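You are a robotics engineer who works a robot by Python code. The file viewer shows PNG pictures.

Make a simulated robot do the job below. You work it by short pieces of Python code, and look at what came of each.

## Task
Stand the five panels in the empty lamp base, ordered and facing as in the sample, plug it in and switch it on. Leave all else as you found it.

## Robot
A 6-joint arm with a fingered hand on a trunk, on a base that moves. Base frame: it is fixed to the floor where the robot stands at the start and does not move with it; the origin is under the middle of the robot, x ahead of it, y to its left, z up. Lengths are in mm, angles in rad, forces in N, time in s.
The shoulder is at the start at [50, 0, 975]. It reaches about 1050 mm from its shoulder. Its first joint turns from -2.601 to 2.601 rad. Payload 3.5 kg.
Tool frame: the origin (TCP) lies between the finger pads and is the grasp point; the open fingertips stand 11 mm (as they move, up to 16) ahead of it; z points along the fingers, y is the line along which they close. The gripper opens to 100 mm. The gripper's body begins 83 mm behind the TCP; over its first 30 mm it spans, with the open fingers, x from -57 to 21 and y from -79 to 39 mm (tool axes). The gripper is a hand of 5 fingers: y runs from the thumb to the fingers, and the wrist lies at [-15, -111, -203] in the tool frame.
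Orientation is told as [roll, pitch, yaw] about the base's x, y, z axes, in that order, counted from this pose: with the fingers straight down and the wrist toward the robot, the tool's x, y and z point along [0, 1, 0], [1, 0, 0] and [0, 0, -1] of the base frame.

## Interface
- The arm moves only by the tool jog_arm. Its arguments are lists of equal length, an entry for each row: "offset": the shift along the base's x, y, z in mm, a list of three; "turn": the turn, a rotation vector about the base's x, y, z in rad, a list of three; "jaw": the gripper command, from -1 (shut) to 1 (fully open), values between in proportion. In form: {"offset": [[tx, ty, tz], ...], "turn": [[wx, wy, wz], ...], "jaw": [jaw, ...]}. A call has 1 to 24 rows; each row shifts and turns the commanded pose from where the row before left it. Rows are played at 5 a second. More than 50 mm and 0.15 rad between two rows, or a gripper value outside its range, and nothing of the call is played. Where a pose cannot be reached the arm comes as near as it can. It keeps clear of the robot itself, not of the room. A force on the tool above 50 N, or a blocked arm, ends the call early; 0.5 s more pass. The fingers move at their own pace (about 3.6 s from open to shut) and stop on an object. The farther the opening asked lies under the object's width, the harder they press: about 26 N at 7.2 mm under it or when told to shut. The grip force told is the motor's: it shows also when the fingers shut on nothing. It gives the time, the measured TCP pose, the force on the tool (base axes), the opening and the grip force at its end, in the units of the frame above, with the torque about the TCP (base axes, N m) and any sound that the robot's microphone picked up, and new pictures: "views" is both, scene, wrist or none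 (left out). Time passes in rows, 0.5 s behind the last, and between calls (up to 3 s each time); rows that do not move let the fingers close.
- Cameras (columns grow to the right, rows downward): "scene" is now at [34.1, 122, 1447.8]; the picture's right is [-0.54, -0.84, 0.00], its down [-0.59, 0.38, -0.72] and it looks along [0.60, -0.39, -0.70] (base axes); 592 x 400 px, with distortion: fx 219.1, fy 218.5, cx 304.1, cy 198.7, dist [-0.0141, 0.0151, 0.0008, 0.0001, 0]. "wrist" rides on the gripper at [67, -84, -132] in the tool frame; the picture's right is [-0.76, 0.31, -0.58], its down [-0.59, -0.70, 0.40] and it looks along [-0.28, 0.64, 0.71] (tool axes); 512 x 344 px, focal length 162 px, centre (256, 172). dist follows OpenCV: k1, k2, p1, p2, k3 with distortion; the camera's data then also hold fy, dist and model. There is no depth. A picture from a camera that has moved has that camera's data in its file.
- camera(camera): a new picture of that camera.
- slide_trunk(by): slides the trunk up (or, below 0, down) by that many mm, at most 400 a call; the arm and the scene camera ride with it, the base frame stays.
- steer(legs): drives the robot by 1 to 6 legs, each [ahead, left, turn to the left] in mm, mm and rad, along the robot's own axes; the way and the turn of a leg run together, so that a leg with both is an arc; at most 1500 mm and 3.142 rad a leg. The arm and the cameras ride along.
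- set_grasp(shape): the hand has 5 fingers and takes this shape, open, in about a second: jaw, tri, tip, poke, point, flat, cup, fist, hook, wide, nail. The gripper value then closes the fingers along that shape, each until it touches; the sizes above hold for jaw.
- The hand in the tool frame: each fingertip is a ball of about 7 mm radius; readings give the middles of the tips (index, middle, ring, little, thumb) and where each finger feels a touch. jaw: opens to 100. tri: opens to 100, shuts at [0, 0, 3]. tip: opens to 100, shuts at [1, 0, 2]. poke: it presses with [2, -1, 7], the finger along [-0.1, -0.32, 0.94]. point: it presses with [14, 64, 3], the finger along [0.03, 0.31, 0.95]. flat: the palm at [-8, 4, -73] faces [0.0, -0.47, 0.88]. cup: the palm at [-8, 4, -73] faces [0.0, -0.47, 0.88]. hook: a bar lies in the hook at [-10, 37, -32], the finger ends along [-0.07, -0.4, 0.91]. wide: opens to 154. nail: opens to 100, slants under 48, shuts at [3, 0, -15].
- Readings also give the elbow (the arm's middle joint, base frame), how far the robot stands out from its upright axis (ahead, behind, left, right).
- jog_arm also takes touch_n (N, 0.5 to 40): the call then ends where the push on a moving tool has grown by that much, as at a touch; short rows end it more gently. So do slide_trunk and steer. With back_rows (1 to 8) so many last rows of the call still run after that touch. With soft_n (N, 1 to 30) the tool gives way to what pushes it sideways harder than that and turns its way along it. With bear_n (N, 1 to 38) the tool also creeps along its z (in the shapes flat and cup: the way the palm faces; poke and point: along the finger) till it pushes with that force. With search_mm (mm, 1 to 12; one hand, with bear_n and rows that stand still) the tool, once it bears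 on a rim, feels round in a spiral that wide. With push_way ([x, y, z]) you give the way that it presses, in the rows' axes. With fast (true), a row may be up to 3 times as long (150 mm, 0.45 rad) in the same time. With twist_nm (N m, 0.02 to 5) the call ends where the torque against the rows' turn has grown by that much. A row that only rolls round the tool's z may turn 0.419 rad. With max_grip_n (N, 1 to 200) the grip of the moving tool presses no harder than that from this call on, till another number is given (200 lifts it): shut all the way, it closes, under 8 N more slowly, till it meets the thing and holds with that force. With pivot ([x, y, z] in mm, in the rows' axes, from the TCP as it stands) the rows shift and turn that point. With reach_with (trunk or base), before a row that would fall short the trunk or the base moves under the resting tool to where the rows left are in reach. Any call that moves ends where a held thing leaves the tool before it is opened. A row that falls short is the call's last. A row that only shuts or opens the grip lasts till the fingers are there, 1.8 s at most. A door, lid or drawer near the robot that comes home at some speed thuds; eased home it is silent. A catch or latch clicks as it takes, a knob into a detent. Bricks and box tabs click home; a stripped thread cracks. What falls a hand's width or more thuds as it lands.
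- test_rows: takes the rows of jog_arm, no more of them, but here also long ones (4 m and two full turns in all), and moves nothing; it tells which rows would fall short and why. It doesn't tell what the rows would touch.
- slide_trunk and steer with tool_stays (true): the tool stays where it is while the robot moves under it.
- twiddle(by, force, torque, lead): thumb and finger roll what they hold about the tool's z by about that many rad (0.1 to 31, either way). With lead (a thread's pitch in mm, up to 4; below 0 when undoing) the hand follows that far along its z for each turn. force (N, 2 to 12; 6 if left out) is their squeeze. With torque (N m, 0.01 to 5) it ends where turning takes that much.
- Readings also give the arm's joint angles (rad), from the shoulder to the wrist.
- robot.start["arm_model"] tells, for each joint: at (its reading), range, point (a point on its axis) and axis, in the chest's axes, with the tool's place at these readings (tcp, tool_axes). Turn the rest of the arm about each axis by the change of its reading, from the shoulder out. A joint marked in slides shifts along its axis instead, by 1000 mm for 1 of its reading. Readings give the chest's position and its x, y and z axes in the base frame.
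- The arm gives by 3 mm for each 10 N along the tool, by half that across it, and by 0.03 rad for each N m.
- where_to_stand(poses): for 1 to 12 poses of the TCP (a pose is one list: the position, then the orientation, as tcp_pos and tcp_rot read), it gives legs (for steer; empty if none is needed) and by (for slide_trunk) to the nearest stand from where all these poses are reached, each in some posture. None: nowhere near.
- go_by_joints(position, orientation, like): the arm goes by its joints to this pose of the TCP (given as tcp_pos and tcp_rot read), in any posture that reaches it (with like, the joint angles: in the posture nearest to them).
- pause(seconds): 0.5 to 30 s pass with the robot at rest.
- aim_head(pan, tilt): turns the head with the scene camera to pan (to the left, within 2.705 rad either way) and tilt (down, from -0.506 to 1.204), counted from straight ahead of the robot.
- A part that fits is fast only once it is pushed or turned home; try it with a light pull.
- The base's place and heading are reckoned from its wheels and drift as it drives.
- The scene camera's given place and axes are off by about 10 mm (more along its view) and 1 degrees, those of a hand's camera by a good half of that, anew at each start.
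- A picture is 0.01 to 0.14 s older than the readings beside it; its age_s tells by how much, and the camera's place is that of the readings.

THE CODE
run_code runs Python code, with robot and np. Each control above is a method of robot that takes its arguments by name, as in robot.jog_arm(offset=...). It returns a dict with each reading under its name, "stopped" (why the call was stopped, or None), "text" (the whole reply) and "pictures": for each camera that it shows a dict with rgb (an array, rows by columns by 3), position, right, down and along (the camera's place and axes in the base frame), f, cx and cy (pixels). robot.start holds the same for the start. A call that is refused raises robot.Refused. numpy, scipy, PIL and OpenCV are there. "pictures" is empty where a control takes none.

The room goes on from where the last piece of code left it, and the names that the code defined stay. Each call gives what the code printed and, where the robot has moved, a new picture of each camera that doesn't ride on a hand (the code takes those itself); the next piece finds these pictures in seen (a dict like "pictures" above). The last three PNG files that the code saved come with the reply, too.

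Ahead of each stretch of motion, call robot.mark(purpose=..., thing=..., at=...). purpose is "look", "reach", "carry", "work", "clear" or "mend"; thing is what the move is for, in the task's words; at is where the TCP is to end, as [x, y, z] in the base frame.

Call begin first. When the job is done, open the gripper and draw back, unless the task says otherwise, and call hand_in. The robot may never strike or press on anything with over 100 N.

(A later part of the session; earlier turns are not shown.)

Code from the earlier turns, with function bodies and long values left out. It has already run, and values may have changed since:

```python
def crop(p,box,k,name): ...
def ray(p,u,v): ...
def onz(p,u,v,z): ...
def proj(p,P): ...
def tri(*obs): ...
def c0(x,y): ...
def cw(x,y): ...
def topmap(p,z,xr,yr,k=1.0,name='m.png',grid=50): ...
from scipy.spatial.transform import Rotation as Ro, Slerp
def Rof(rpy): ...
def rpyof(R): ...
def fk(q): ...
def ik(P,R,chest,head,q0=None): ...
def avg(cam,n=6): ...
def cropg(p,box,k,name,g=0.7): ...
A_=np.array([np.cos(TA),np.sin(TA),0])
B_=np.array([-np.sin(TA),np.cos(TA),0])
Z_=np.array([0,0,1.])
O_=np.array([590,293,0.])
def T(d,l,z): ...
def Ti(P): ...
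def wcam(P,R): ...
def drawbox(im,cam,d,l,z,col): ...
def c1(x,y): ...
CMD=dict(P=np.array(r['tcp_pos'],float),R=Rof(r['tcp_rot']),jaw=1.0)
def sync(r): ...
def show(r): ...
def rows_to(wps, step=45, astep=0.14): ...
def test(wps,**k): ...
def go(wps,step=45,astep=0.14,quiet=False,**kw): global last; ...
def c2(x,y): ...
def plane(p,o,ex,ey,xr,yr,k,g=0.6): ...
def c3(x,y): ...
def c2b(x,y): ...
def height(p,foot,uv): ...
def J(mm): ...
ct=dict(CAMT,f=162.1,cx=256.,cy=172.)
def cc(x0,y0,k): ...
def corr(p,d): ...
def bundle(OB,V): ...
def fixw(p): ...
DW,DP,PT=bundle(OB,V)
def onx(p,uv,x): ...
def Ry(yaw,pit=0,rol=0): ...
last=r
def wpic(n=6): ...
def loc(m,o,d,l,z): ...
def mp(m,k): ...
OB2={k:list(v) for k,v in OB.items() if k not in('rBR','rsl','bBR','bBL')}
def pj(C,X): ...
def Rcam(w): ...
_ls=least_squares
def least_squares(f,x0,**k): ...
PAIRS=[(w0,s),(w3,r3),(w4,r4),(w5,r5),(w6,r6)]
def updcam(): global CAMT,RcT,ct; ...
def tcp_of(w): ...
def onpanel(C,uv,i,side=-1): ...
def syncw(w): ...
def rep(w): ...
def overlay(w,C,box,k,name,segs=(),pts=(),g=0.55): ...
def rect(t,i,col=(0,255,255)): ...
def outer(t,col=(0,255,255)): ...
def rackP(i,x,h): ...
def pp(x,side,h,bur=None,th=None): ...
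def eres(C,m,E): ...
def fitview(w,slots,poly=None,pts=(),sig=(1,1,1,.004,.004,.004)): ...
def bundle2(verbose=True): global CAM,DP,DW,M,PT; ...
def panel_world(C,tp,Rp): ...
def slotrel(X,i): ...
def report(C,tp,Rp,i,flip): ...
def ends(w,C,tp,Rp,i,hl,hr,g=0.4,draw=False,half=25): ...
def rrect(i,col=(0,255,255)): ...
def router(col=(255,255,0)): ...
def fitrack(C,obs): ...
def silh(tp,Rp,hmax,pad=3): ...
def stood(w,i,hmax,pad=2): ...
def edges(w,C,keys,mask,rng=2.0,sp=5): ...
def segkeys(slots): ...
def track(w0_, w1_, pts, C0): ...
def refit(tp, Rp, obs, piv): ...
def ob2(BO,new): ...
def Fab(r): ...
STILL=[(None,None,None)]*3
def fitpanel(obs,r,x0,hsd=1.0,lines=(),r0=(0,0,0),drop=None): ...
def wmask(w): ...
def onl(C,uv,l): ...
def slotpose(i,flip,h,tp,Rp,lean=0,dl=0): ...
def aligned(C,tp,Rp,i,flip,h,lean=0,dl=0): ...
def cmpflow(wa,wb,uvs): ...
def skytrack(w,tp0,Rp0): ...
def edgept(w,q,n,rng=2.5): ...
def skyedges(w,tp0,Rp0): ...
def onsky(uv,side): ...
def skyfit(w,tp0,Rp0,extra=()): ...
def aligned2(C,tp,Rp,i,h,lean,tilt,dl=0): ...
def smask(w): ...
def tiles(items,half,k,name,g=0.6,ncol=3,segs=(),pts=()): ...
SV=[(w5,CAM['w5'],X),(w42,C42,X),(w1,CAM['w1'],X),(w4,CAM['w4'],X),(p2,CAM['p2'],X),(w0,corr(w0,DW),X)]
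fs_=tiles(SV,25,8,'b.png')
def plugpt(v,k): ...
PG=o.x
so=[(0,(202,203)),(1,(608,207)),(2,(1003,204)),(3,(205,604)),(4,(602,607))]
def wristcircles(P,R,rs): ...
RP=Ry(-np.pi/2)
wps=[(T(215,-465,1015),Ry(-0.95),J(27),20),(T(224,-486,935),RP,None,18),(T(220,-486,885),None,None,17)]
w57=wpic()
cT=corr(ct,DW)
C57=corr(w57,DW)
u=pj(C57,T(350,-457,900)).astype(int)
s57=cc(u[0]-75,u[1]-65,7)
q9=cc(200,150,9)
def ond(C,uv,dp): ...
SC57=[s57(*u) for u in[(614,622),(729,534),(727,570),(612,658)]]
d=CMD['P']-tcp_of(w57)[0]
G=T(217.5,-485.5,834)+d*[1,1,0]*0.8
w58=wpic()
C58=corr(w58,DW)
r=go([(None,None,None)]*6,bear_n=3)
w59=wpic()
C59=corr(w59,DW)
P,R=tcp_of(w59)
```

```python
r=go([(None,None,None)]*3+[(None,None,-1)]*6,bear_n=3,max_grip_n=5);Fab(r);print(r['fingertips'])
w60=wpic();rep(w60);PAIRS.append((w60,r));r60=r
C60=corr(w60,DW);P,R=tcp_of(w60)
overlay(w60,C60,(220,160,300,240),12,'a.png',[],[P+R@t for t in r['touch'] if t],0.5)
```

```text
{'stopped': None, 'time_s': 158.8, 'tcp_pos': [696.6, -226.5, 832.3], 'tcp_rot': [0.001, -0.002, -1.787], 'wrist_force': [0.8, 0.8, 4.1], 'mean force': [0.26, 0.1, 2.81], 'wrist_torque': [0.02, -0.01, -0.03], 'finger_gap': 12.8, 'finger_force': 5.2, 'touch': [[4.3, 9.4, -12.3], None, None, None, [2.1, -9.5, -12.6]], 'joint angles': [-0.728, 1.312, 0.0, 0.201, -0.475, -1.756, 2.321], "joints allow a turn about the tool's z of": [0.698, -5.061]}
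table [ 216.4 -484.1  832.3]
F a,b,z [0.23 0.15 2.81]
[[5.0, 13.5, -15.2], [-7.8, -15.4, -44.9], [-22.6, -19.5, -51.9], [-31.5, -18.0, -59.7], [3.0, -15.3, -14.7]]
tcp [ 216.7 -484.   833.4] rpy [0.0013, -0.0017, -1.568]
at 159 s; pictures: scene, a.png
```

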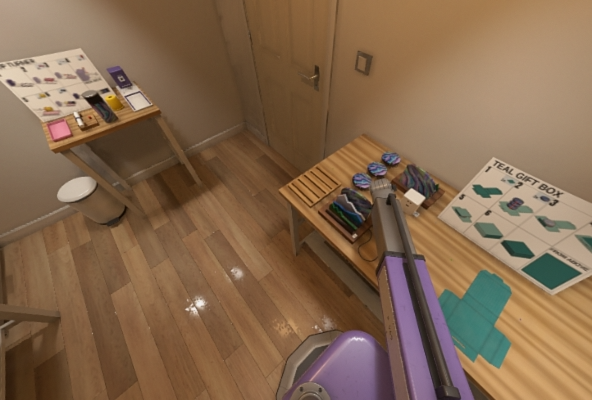

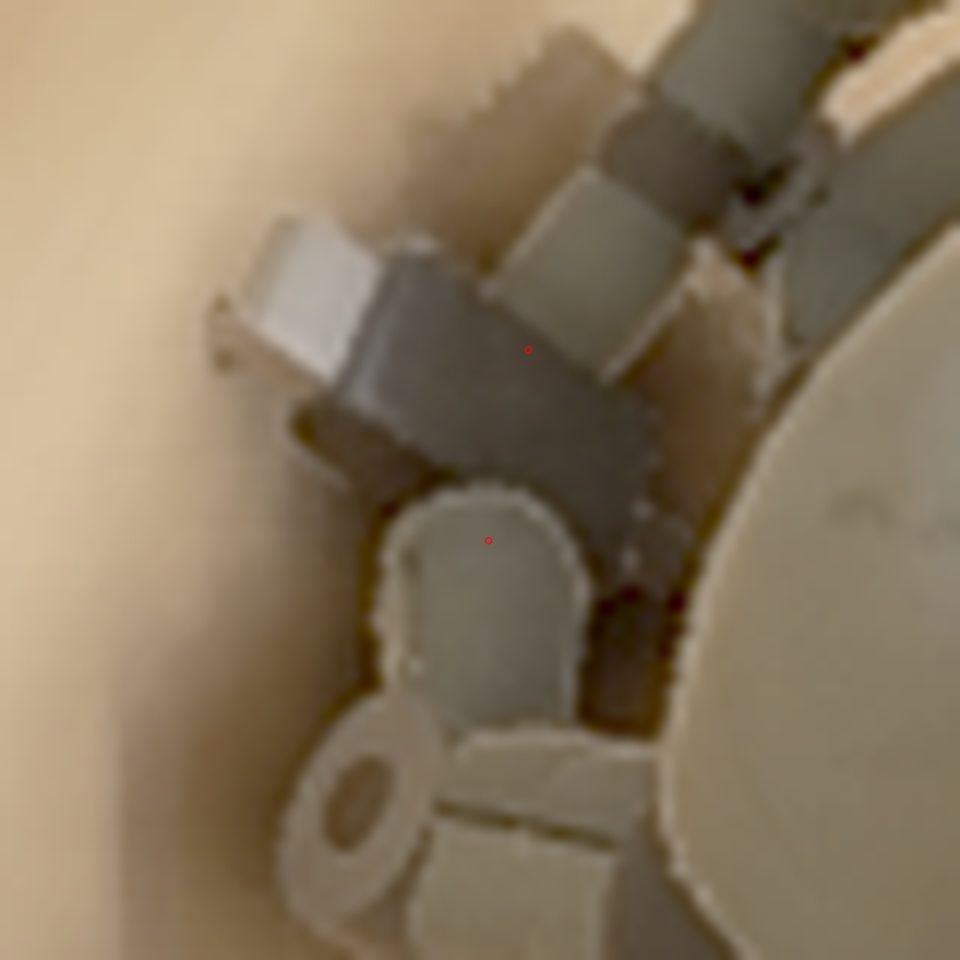

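```python
syncw(w60)
robot.mark(purpose='carry',thing='plug',at=T(300,-457,881).round().tolist())
r=go([(None,None,-1)]*3,max_grip_n=10,quiet=True);print(r['finger_force'],r['touch'])
r=go([(CMD['P']+24*Z_,None,None,8),(CMD['P']+44*Z_+20*A_+8*B_,None,None,15)]+STILL[:2]);Fab(r);print(r['fingertips'])
w61=wpic();rep(w61);PAIRS.append((w61,r));r61=r
C61=corr(w61,DW);P,R=tcp_of(w61)
overlay(w61,C61,(220,160,300,240),12,'a.png',[],[P+R@t for t in r['touch'] if t],0.5)
u=pj(C60,T(337,-457,892)).astype(int);overlay(w60,C60,(u[0]-60,u[1]-70,u[0]+60,u[1]+85),6,'b.png',[],[T(336.7,-457.8,891.6)],0.8);s60=cc(u[0]-60,u[1]-70,6)
crop(w61,(0,0,512,344),2,'w.png')
```

```text
10.0 [[3.8, 9.4, -14.5], None, None, None, [0.8, -8.7, -11.6]]
{'stopped': None, 'time_s': 161.0, 'tcp_pos': [718.1, -224.2, 875.9], 'tcp_rot': [0.0, -0.002, -1.787], 'wrist_force': [0.2, 0.1, 0.3], 'mean force': [0.28, 0.4, -0.03], 'wrist_torque': [-0.03, -0.02, 0.01], 'finger_gap': 12.4, 'finger_force': 10.2, 'touch': [[4.2, 8.2, -15.3], None, None, None, [3.1, -9.0, -13.2]], 'joint angles': [-0.717, 1.381, 0.0, 0.211, -0.483, -1.812, 2.278], "joints allow a turn about the tool's z of": [0.698, -4.887]}
table [ 236.9 -477.3  875.9]
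F a,b,z [ 0.19  0.45 -0.03]
[[3.7, 12.8, -14.7], [-8.4, -16.4, -49.2], [-22.7, -19.6, -53.6], [-31.5, -17.3, -61.7], [3.0, -15.3, -14.7]]
tcp [ 236.8 -477.1  876.4] rpy [0.0, -0.0019, 4.7125]
at 161 s; pictures: scene, a.png, b.png, w.png
```

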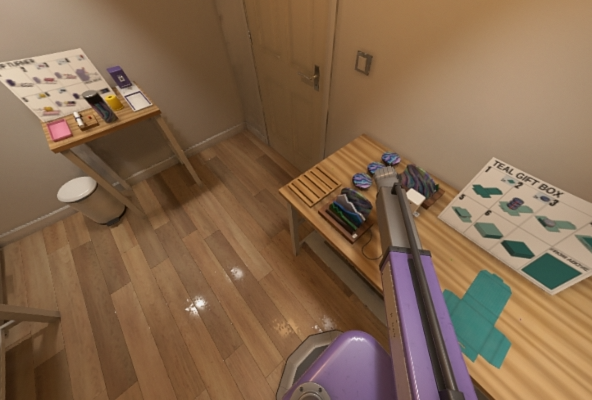

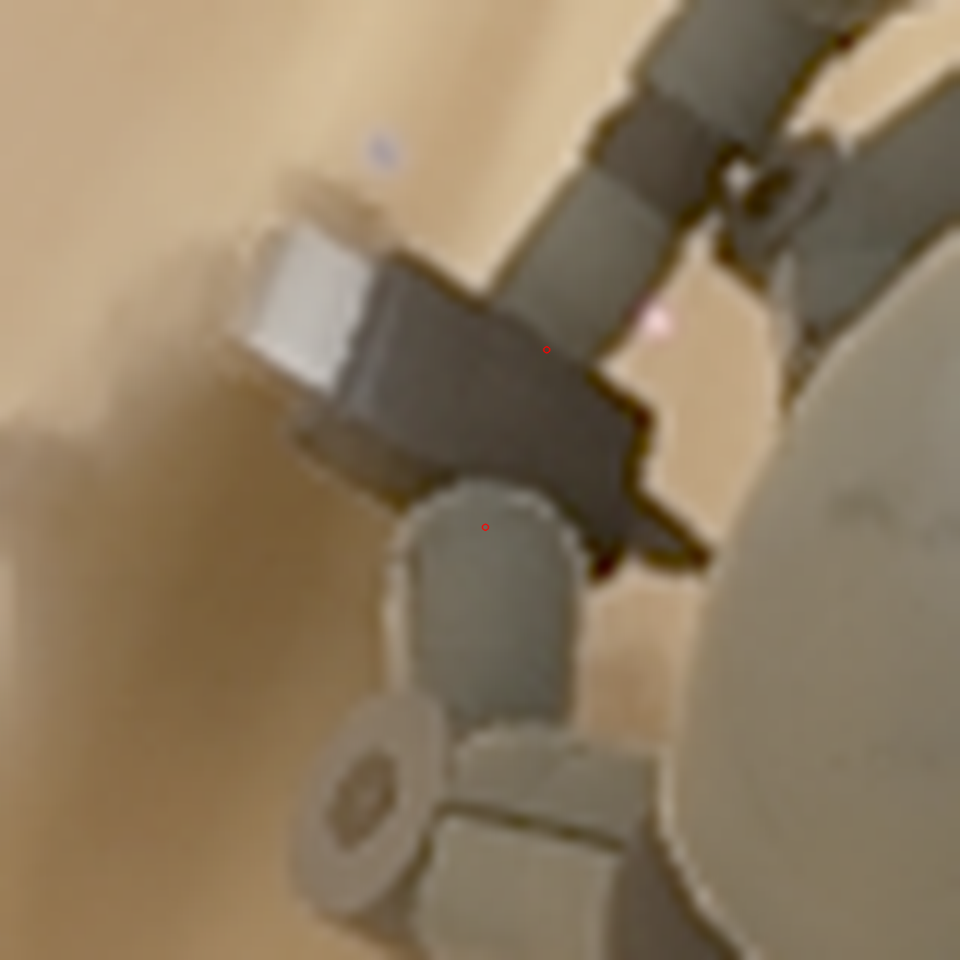

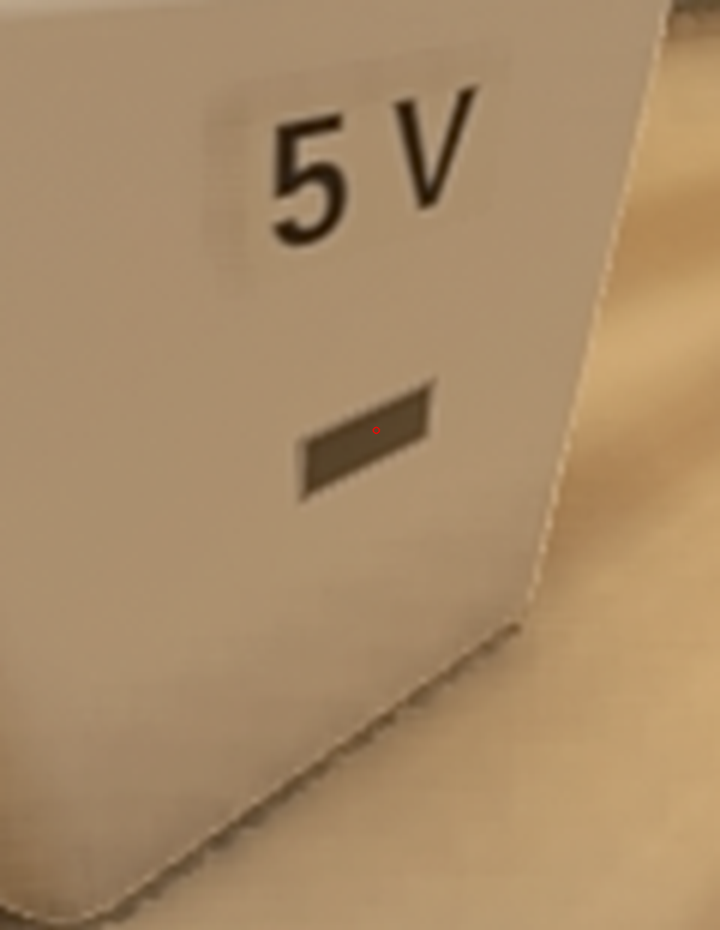

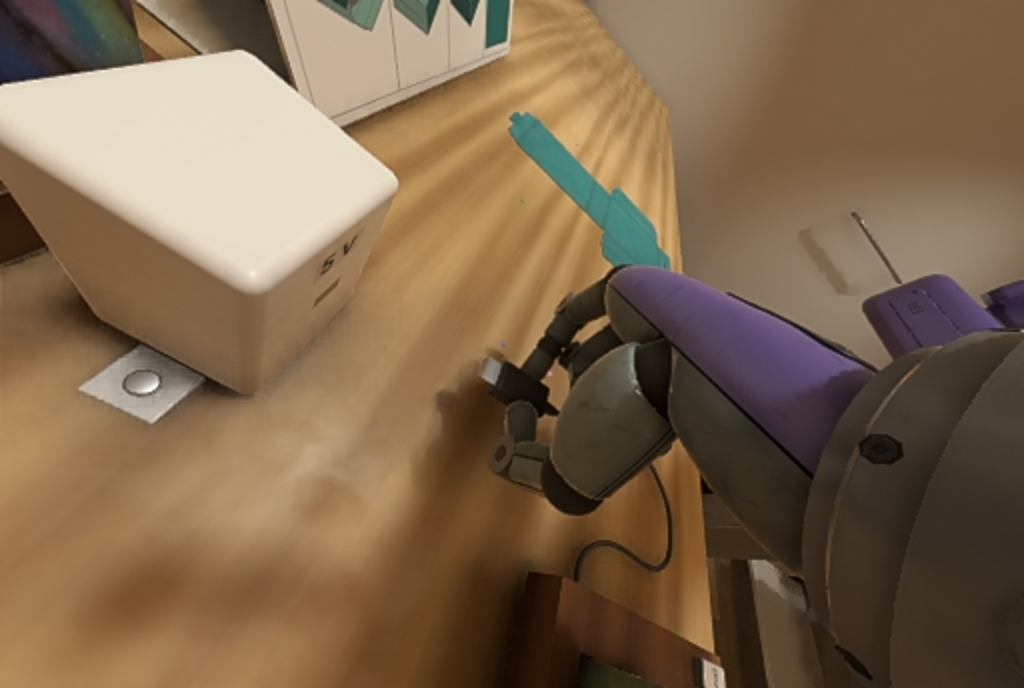

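```python
X=T(337,-457.5,898)
SV2=[(w57,C57,X),(w58,C58,X),(w60,C60,X),(w61,C61,X)]
f2=tiles(SV2,25,10,'a.png',g=0.8,ncol=2)
overlay(w61,C61,(30,155,135,225),10,'b.png',[],[],0.8)
overlay(w57,C57,(0,155,105,225),10,'c.png',[],[],0.8)
```

```text
at 161 s; pictures: a.png, b.png, c.png
```

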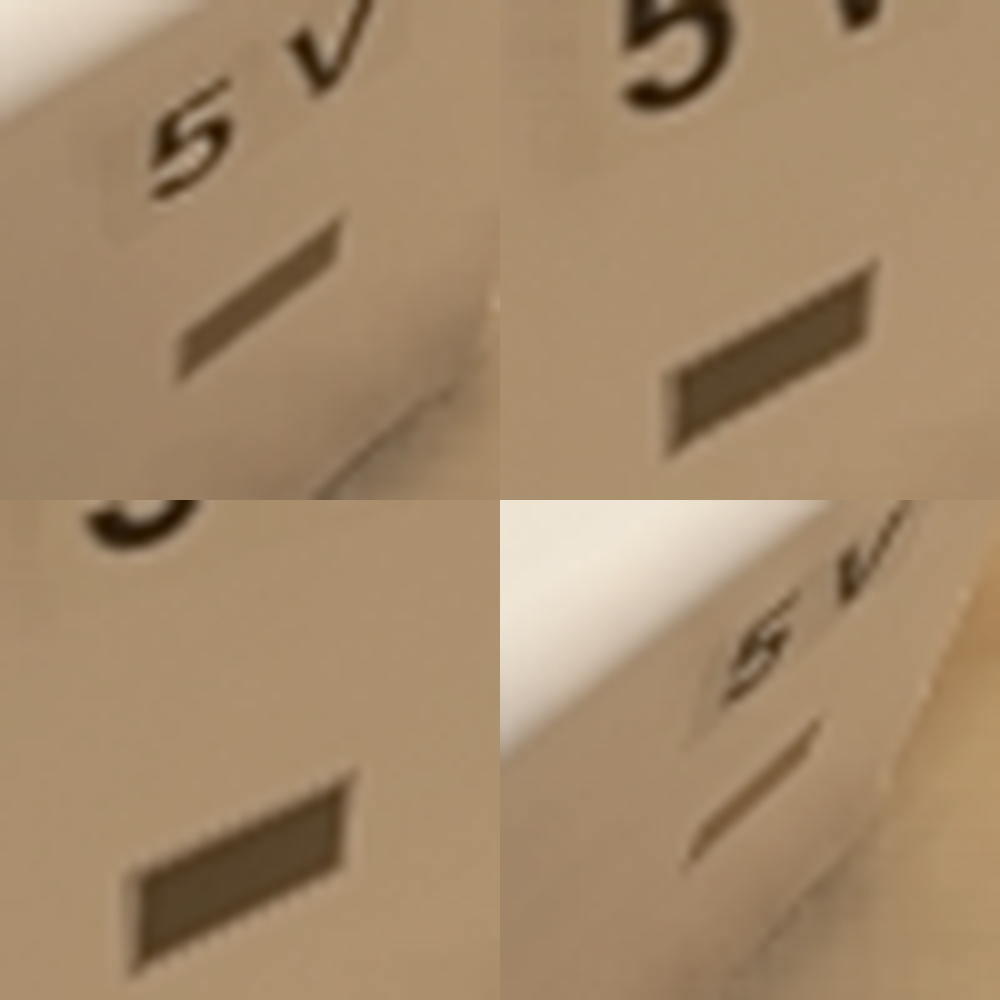

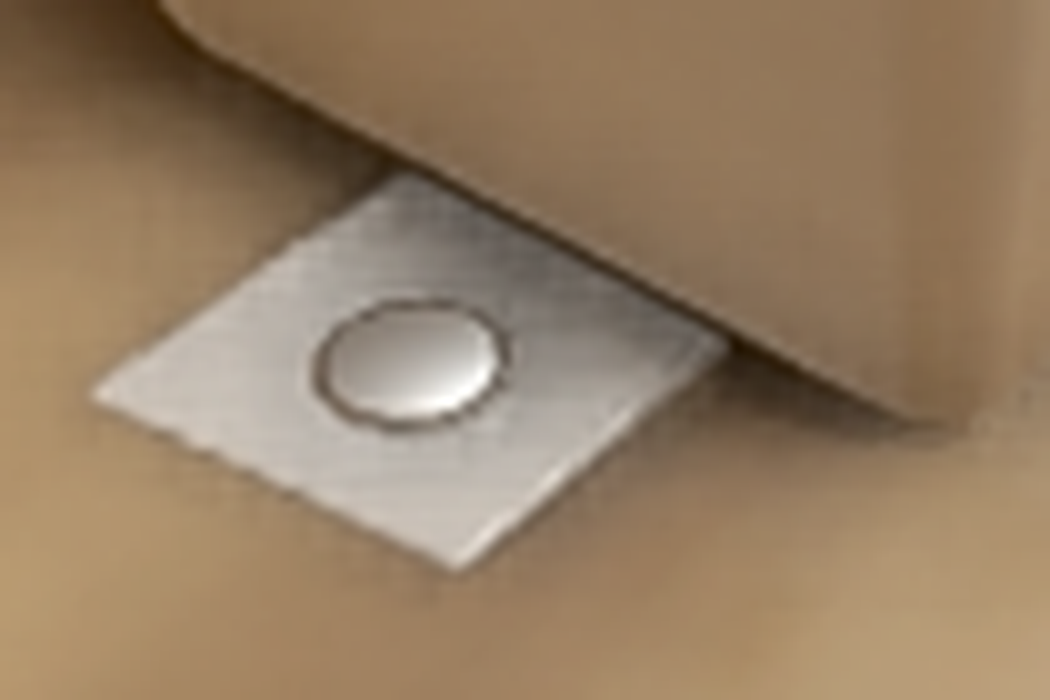

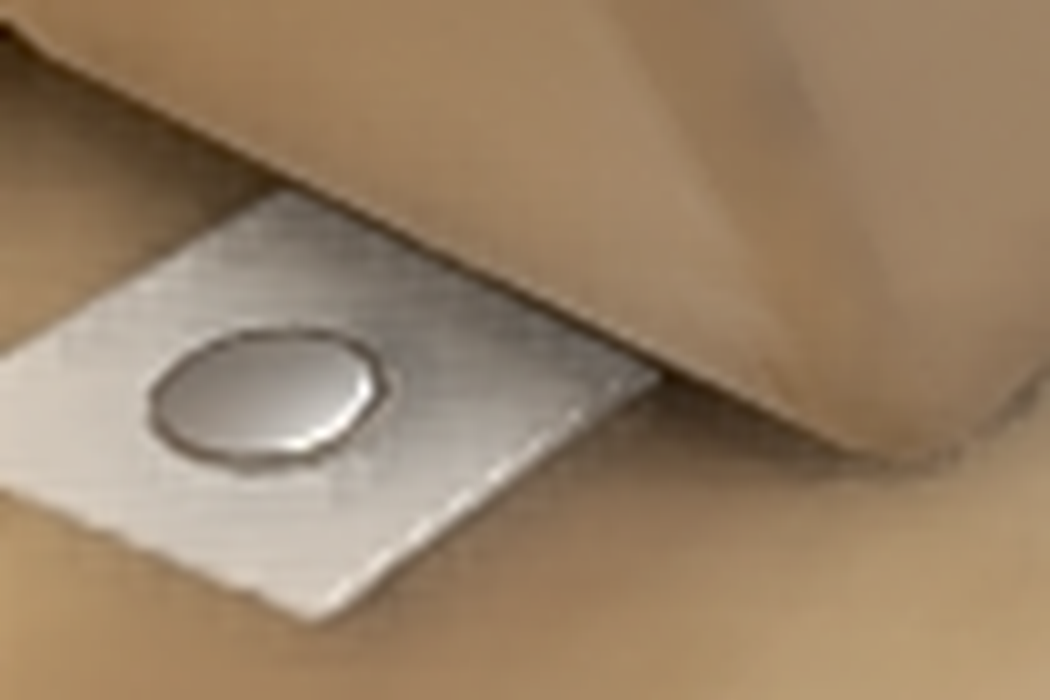

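```python
SO=[(0,(1,1),(179,339)),(0,(-1,1),(346,211)),(0,(-1,-1),(337,262)),(0,(1,-1),(176,388)),
(1,(1,1),(668,376)),(1,(-1,1),(880,257)),(1,(-1,-1),(868,343)),(1,(1,-1),(667,461)),
(2,(1,1),(130,877)),(2,(-1,1),(357,769)),(2,(-1,-1),(345,869)),(2,(1,-1),(131,978)),
(3,(1,1),(699,832)),(3,(-1,1),(825,715)),(3,(-1,-1),(812,753)),(3,(1,-1),(686,871))]
def sockpt(v,k): return loc(dict(sd=v[0],sl=v[1],sy=v[3]),'s',0,k[0]*v[4]/2,v[2]+k[1]*v[5]/2)
t61=cc(30,155,10);t57=cc(0,155,10)
def f(x):
    C=[corr(SV2[i][0],DW+x[13+6*i:19+6*i]) for i in range(4)];t1=T(*x[6:9]);t2=T(x[9],x[10],x[8])
    e=[(pj(C[i],sockpt(x,k))-f2[i](*uv))/0.3 for i,k,uv in SO]
    e+=[(pj(SV[i][1],sockpt(x,(0,0)))-fs_[i](*uv))/0.5 for i,uv in so]
    e+=[(pj(C[3],t1)-t61(88,398))/0.3,(pj(C[3],t2)-t61(455,573))/0.3,(pj(C[0],t2)-t57(313,624))/0.3]
    e+=[(pj(CAM[v],t)-uv)/0.6 for t,n in((t1,'tab1'),(t2,'tab2')) for v,uv in OB2[n]]
    b=[Ti(onz(C[2],*s60(*u),843)) for u in[(130,900),(520,624)]]
    return np.r_[np.ravel(e),(np.arctan2(b[1][0]-b[0][0],b[0][1]-b[1][1])-x[3])/0.01,x[11:13],(x[13:].reshape(4,6)/[.5,.5,.5,.002,.002,.002]).ravel()]
o=least_squares(f,np.r_[337,-457.5,891.6,0,14,6.5,Ti(PT['tab1']),Ti(PT['tab2'])[:2],np.zeros(26)],loss='soft_l1');SK=o.x[:6];TABS=[T(*o.x[6:9]),T(o.x[9],o.x[10],o.x[8])]
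print(o.x[:11],np.sqrt(np.diag(np.linalg.inv(o.jac.T@o.jac)))[:6],o.fun.std());print(o.x[13:].reshape(4,6))
p12=cc(220,160,12)
def plugfit(obs,touch,x0=(6,0,-12)):
    def f(v):
        R=Ro.from_rotvec(v[3:6]).as_matrix()
        e=np.ravel([(pj(cT,v[:3]+R@np.array(X,float))-uv)/0.35 for X,uv in obs])
        m=(np.array(touch[0])+touch[4])/2
        return np.r_[e,(R.T@(m-v[:3]))[1]/0.5,v[3:6]/[.15,.15,.15]]
    o=_ls(f,np.r_[x0,0,0,0]);R=Ro.from_rotvec(o.x[3:]).as_matrix();print('plug',o.x,'sd',np.sqrt(np.diag(np.linalg.inv(o.jac.T@o.jac))),'tip',o.x[:3]+R@[22.2,0,0],'\n',o.fun.round(1));return o.x[:3],R
PX=[(22.2,6,-2.25),(22.2,-6,-2.25),(14,-6,-2.25),(14,7.8,-3.8),(14,-7.8,-3.8),(-14,7.8,-3.8),(-14,-7.8,-3.8),(14,-7.8,3.8)]
tq,Rq=plugfit(list(zip(PX,[p12(*u) for u in[(300,218),(239,333),(330,393),(395,248),(338,403),(657,412),(612,578),(288,433)]])),r61['touch'])
plugfit(list(zip(PX,[p12(*u) for u in[(305,210),(243,322),(330,382),(402,242),(338,395),(662,410),(618,580),(283,425)]])),r60['touch']);
```

```text
[ 337.305 -459.089  889.882    0.026   14.957    6.783  378.657 -401.161
  842.214  355.304 -401.184] [0.418 0.634 0.853 0.006 0.176 0.156] 0.5667814507790232
[[-0.063 -0.142  0.328  0.     0.001  0.   ]
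 [-0.072 -0.386 -0.267  0.001 -0.     0.   ]
 [ 0.614 -0.352  0.152  0.     0.001  0.001]
 [-0.218  0.228 -0.186 -0.001 -0.001 -0.   ]]
plug [  6.951  -0.838 -13.208  -0.069  -0.061  -0.041] sd [0.396 0.51  0.717 0.03  0.023 0.015] tip [ 29.091  -1.709 -11.829] 
 [-0.4  0.3  1.5  1.1  0.2 -0.7  0.2 -0.1 -1.3  0.1 -0.   0.8 -0.1 -1.1
  0.1 -0.7  0.7 -0.5 -0.4 -0.3]
plug [  7.249  -0.928 -14.117  -0.08   -0.071  -0.017] sd [0.396 0.501 0.721 0.029 0.024 0.015] tip [ 29.39   -1.247 -12.535] 
 [-0.3  0.1  0.9  1.3  0.5 -0.1 -0.2 -0.3 -1.2 -0.1  0.2  1.1 -1.2 -1.9
  1.7 -0.8  1.3 -0.5 -0.5 -0.1]
at 161 s; pictures: none, as the robot has not moved
```

```python
import inspect
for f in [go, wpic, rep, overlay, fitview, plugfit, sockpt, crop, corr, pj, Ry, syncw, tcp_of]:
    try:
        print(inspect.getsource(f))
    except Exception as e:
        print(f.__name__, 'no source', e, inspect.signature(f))
w60=wpic()
print(rep(w60))
print(CMD)
from PIL import Image
print(type(w60), w60.keys() if isinstance(w60,dict) else None)
```

```text
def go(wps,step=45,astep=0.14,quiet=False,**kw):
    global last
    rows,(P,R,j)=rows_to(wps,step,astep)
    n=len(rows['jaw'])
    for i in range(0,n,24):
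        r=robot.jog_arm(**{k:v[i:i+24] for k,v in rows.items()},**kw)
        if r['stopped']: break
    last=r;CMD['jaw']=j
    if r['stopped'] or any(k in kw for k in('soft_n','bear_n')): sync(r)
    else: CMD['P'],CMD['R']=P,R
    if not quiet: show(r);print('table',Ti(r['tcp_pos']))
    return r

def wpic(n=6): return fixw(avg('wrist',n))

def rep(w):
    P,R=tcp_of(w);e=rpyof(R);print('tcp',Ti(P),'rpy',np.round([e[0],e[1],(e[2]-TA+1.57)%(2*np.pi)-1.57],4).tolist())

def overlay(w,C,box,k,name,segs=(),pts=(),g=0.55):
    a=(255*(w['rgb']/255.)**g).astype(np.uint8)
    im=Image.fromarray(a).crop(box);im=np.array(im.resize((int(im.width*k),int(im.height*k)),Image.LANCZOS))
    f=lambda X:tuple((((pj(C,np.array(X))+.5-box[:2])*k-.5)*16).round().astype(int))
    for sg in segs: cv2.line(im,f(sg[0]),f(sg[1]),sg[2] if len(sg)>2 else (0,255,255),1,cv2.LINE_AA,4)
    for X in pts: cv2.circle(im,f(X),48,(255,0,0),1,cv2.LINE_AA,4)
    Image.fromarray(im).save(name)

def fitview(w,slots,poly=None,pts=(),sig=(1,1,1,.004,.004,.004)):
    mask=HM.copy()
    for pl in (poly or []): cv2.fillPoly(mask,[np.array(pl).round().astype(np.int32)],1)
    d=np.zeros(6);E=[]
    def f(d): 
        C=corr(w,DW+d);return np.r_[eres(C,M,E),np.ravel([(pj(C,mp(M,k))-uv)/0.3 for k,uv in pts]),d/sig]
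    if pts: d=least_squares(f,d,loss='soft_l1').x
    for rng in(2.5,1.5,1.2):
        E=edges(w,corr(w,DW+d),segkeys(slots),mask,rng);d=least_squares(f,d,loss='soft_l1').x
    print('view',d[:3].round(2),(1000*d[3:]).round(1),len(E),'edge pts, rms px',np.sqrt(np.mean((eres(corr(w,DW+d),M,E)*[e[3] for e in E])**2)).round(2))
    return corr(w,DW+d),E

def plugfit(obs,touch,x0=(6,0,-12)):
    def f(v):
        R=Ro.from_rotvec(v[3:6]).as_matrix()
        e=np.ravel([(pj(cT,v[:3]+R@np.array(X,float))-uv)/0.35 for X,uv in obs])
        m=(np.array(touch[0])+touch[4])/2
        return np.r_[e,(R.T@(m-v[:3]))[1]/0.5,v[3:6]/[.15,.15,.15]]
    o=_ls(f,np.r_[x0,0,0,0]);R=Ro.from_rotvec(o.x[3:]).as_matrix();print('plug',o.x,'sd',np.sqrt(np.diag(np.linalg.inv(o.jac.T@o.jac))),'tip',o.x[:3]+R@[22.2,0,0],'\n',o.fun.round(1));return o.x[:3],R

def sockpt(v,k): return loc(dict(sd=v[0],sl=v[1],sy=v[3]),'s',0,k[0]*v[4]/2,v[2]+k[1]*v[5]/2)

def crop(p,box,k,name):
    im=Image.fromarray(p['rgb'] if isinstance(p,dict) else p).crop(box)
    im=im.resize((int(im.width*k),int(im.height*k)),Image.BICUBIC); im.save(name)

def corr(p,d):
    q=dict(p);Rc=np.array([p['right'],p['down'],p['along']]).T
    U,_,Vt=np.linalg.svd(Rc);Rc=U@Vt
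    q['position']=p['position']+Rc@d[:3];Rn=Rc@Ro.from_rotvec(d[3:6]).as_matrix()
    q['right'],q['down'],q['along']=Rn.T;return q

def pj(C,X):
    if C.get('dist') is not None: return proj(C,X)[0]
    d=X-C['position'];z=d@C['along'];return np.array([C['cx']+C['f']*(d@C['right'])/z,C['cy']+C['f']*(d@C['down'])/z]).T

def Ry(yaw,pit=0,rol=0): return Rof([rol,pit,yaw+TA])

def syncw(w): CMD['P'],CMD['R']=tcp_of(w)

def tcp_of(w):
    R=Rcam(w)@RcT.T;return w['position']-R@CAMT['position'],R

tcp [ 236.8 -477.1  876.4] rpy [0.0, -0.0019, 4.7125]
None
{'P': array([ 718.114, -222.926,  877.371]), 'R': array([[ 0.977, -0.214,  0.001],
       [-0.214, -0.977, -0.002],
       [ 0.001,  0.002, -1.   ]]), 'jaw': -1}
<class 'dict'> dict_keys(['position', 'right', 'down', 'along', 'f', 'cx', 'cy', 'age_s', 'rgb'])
at 161 s; pictures: none, as the robot has not moved
```

```python
C60=corr(w60,DW)
segs=[(sockpt(SK,a),sockpt(SK,b)) for a,b in [((1,1),(1,-1)),((1,-1),(-1,-1)),((-1,-1),(-1,1)),((-1,1),(1,1))]]
overlay(w60,C60,(0,0,512,344),2.5,'a.png',segs=segs,g=0.6)
s=avg('scene'); crop(s,(310,150,430,260),8,'b.png')
print(SK, last['text'])
```

```text
[ 337.305 -459.089  889.882    0.026   14.957    6.783] time_s: 161.0
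tcp_pos: [718.1, -224.2, 875.9]
tcp_rot: [0.0, -0.002, -1.787]
wrist_force: [0.2, 0.1, 0.3]
mean force: [0.28, 0.4, -0.03]
wrist_torque: [-0.03, -0.02, 0.01]
finger_gap: 12.4
finger_force: 10.2
shape: nail
fingertips: [[3.7, 12.8, -14.7], [-8.4, -16.4, -49.2], [-22.7, -19.6, -53.6], [-31.5, -17.3, -61.7], [3.0, -15.3, -14.7]]
touch: [[4.2, 8.2, -15.3], -, -, -, [3.1, -9.0, -13.2]]
joint angles: [-0.717, 1.381, 0.0, 0.211, -0.483, -1.812, 2.278]
elbow: [639.9, -162.0, 1100.5]
joints allow a turn about the tool's z of: [0.698, -4.887]
trunk travel left (down, up): [-706.0, 4.0]
robot x, y, heading: [80.4, -425.6, -0.215]
stands out: [662.0, 338.0, 511.0, 310.0]
chest position: [85.8, -427.7, 1212.6]
chest axes: [[0.9774, -0.2113, -0.0006], [0.2113, 0.9774, -0.0017], [0.001, 0.0015, 1.0]]
head pan, tilt: [0.848, 0.948]
at 161 s; pictures: a.png, b.png
```

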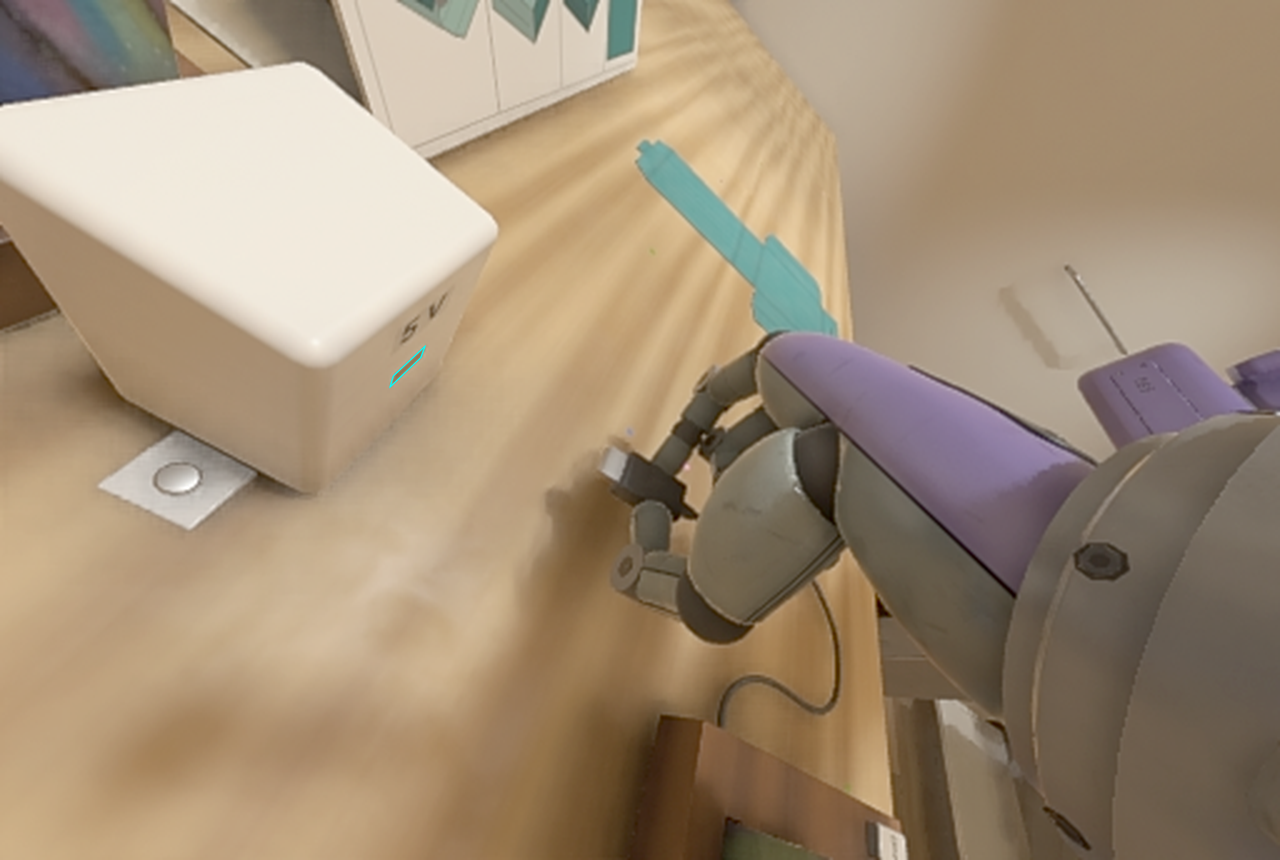

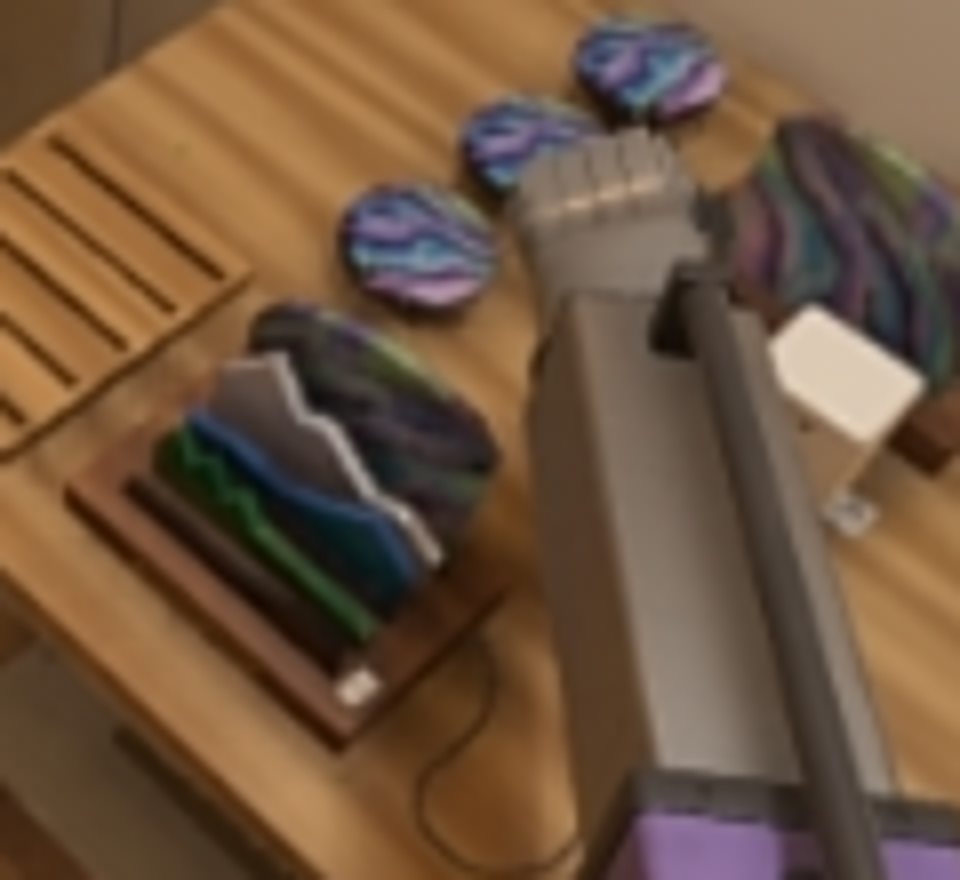

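```python
robot.mark(purpose='carry',thing='plug',at=T(308,-459,879.5).tolist())
RP2=Ry(-np.pi/2+0.04)
# where the tip would be relative to TCP, table axes
tipt=np.array([29.2,-1.2,-11.3])
d=RP2@tipt;print([d@A_,d@B_,d[2]])
d=RP@tipt;print([d@A_,d@B_,d[2]])
print('plug axis in table for RP', [(RP@Rq[:,0])@A_,(RP@Rq[:,0])@B_,(RP@Rq[:,0])[2]])
print('socket left-right', Ti(sockpt(SK,(1,0))),Ti(sockpt(SK,(-1,0))))
overlay(w60,C60,(140,110,200,170),16,'a.png',g=0.8)
overlay(w60,C60,(220,160,300,240),12,'b.png',g=0.6)
```

```text
[np.float64(29.128655913476592), np.float64(2.366728686242892), np.float64(11.3)]
[np.float64(29.2), np.float64(1.2000000000000004), np.float64(11.3)]
plug axis in table for RP [np.float64(0.9972975123856703), np.float64(0.039198765336983514), np.float64(-0.062137980216692264)]
socket left-right [ 337.1 -451.6  889.9] [ 337.5 -466.6  889.9]
at 161 s; pictures: a.png, b.png
```

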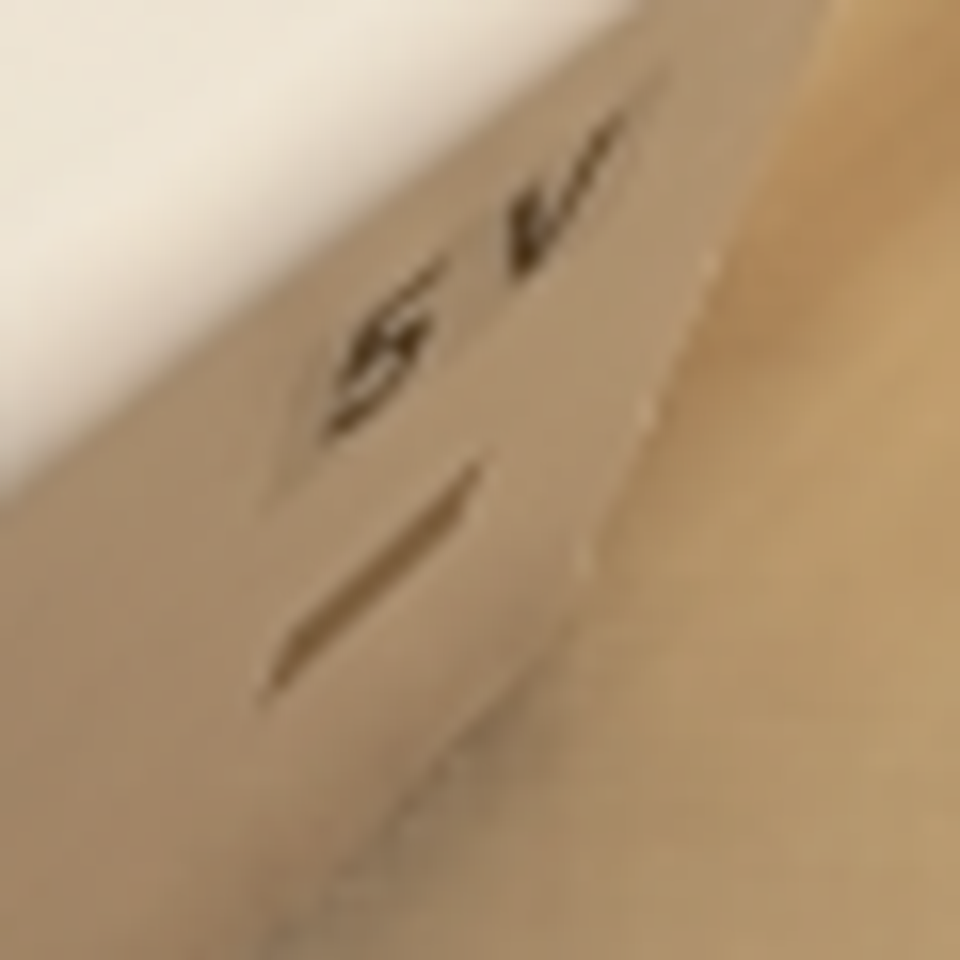

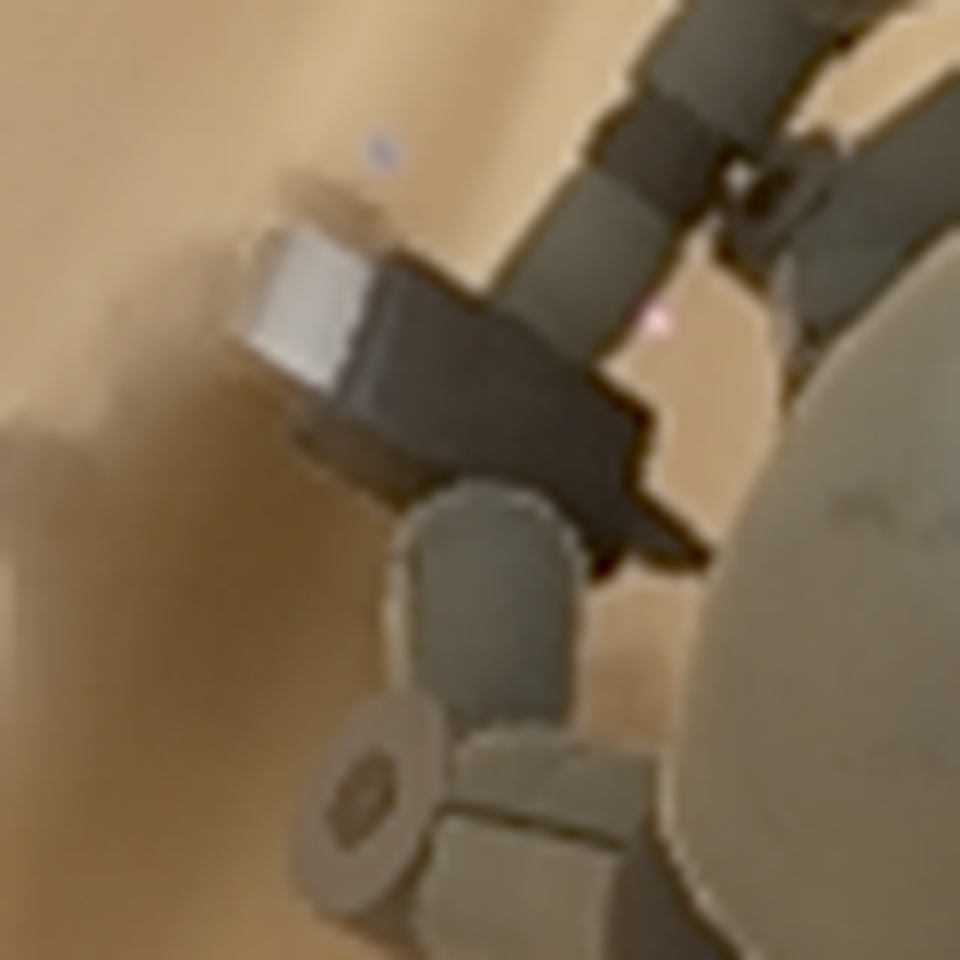

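```python
print(Ti(CMD['P']))
r=go([(T(270,-460,879.8),RP,-1,25),(T(294,-459.6,880.0),RP,-1,12)]+STILL,quiet=True)
print(r['stopped']);Fab(r);print(r['touch'],r['finger_gap'])
w61=wpic();rep(w61);C61=corr(w61,DW)
overlay(w61,C61,(100,60,400,290),4,'a.png',segs=segs,pts=[T(*t) if np.linalg.norm(np.array(t)[:2]-[360,-400])<50 else t for t in TABS],g=0.7)
overlay(w61,C61,(220,160,300,240),12,'b.png',segs=segs,g=0.6)
s=avg('scene'); crop(s,(370,170,440,230),14,'c.png')
```

```text
[ 236.7 -476.   877.4]
None
F a,b,z [ 0.16  0.11 -0.03]
[[2.9, 9.4, -15.6], None, None, None, [3.3, -8.3, -13.6]] 12.4
tcp [ 293.6 -460.2  879. ] rpy [0.0009, -0.0024, -1.5683]
at 163 s; pictures: scene, a.png, b.png, c.png
```

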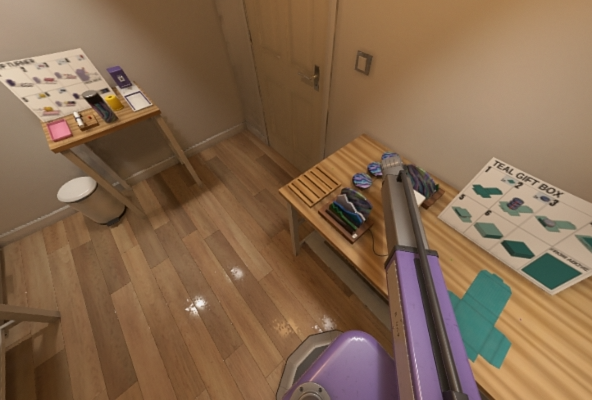

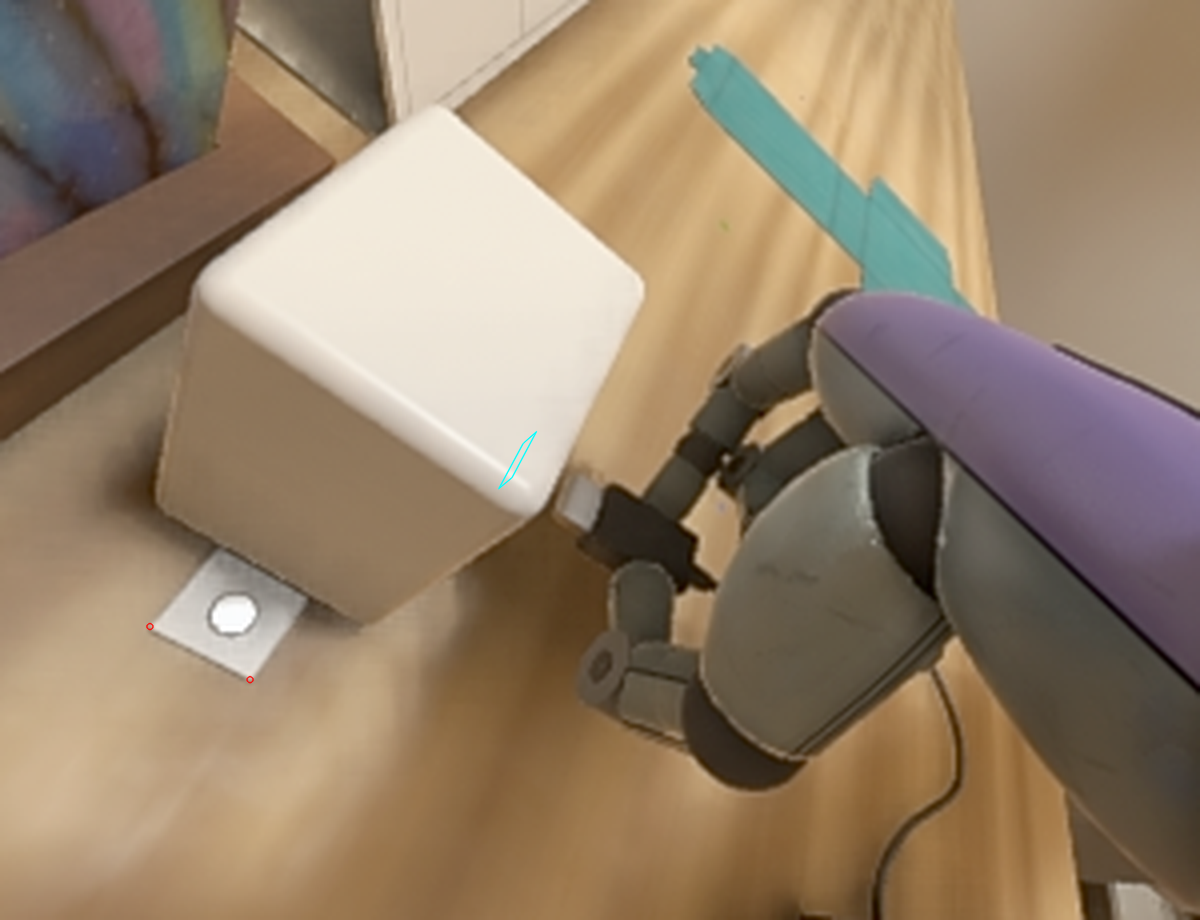

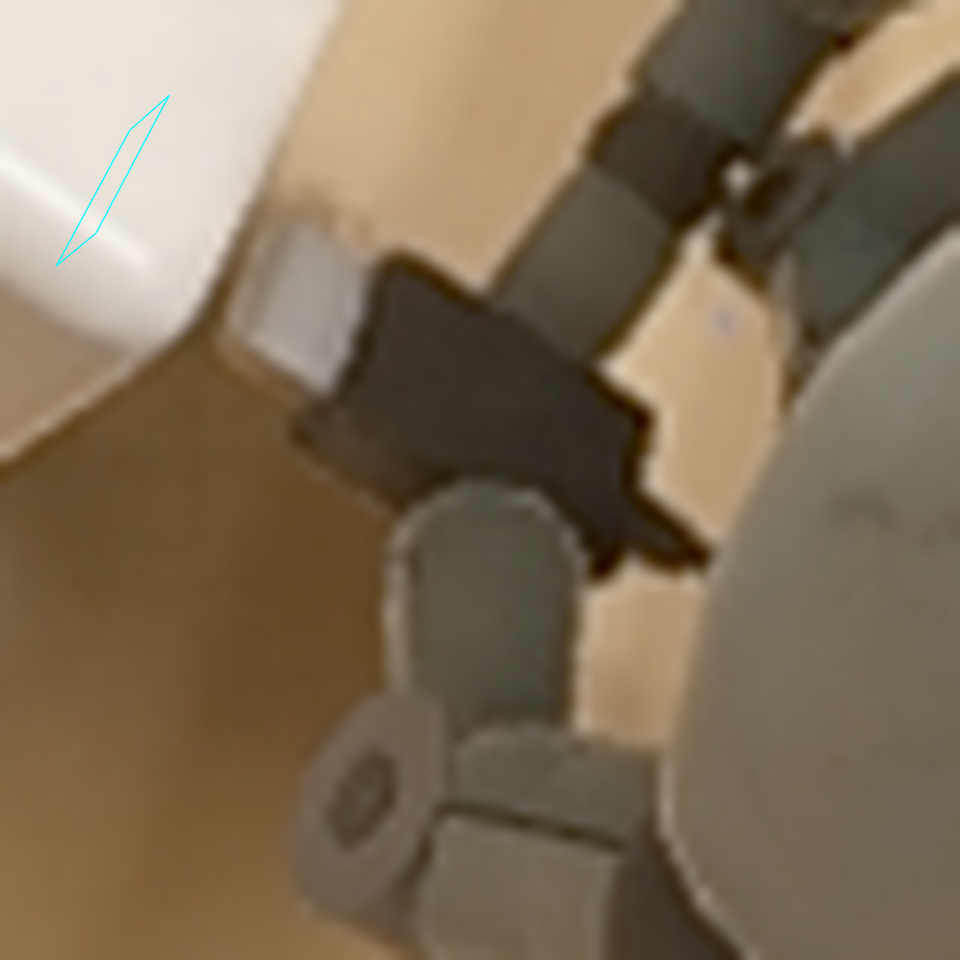

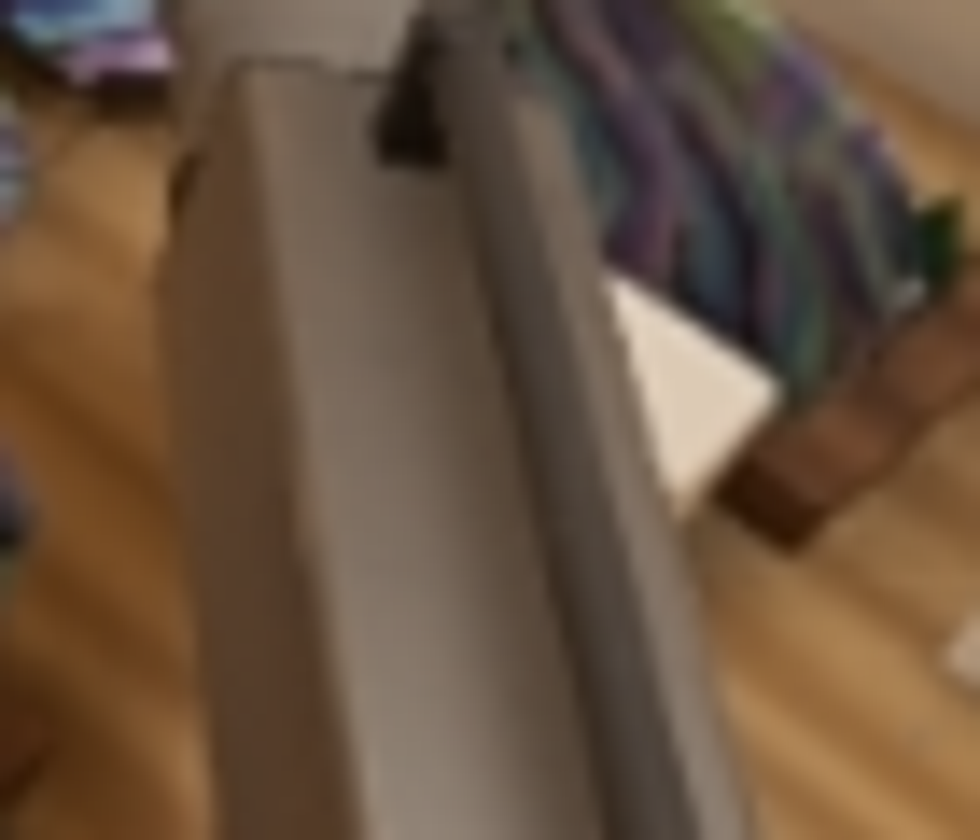

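```python
ax=np.cos(0.0)*A_
back=337.3-(293.6+29.2)
segs2=[(a-back*ax,b-back*ax) for a,b in segs]
P,R=tcp_of(w61)
tp=[P+R@(tipt+np.array([0,6*i,2.25*j])) for i,j in[(1,1),(1,-1),(-1,-1),(-1,1)]]
segs2+=[(tp[i],tp[(i+1)%4],(255,0,0)) for i in range(4)]
overlay(w61,C61,(228,168,268,208),24,'a.png',segs=segs2,g=0.6)
overlay(w61,C61,(228,168,268,208),24,'b.png',g=0.6)
overlay(w61,C61,(130,190,190,240),16,'c.png',pts=[T(*t) if np.linalg.norm(np.array(t)[:2]-[360,-400])<50 else t for t in TABS],g=0.7)
```

```text
at 163 s; pictures: a.png, b.png, c.png
```

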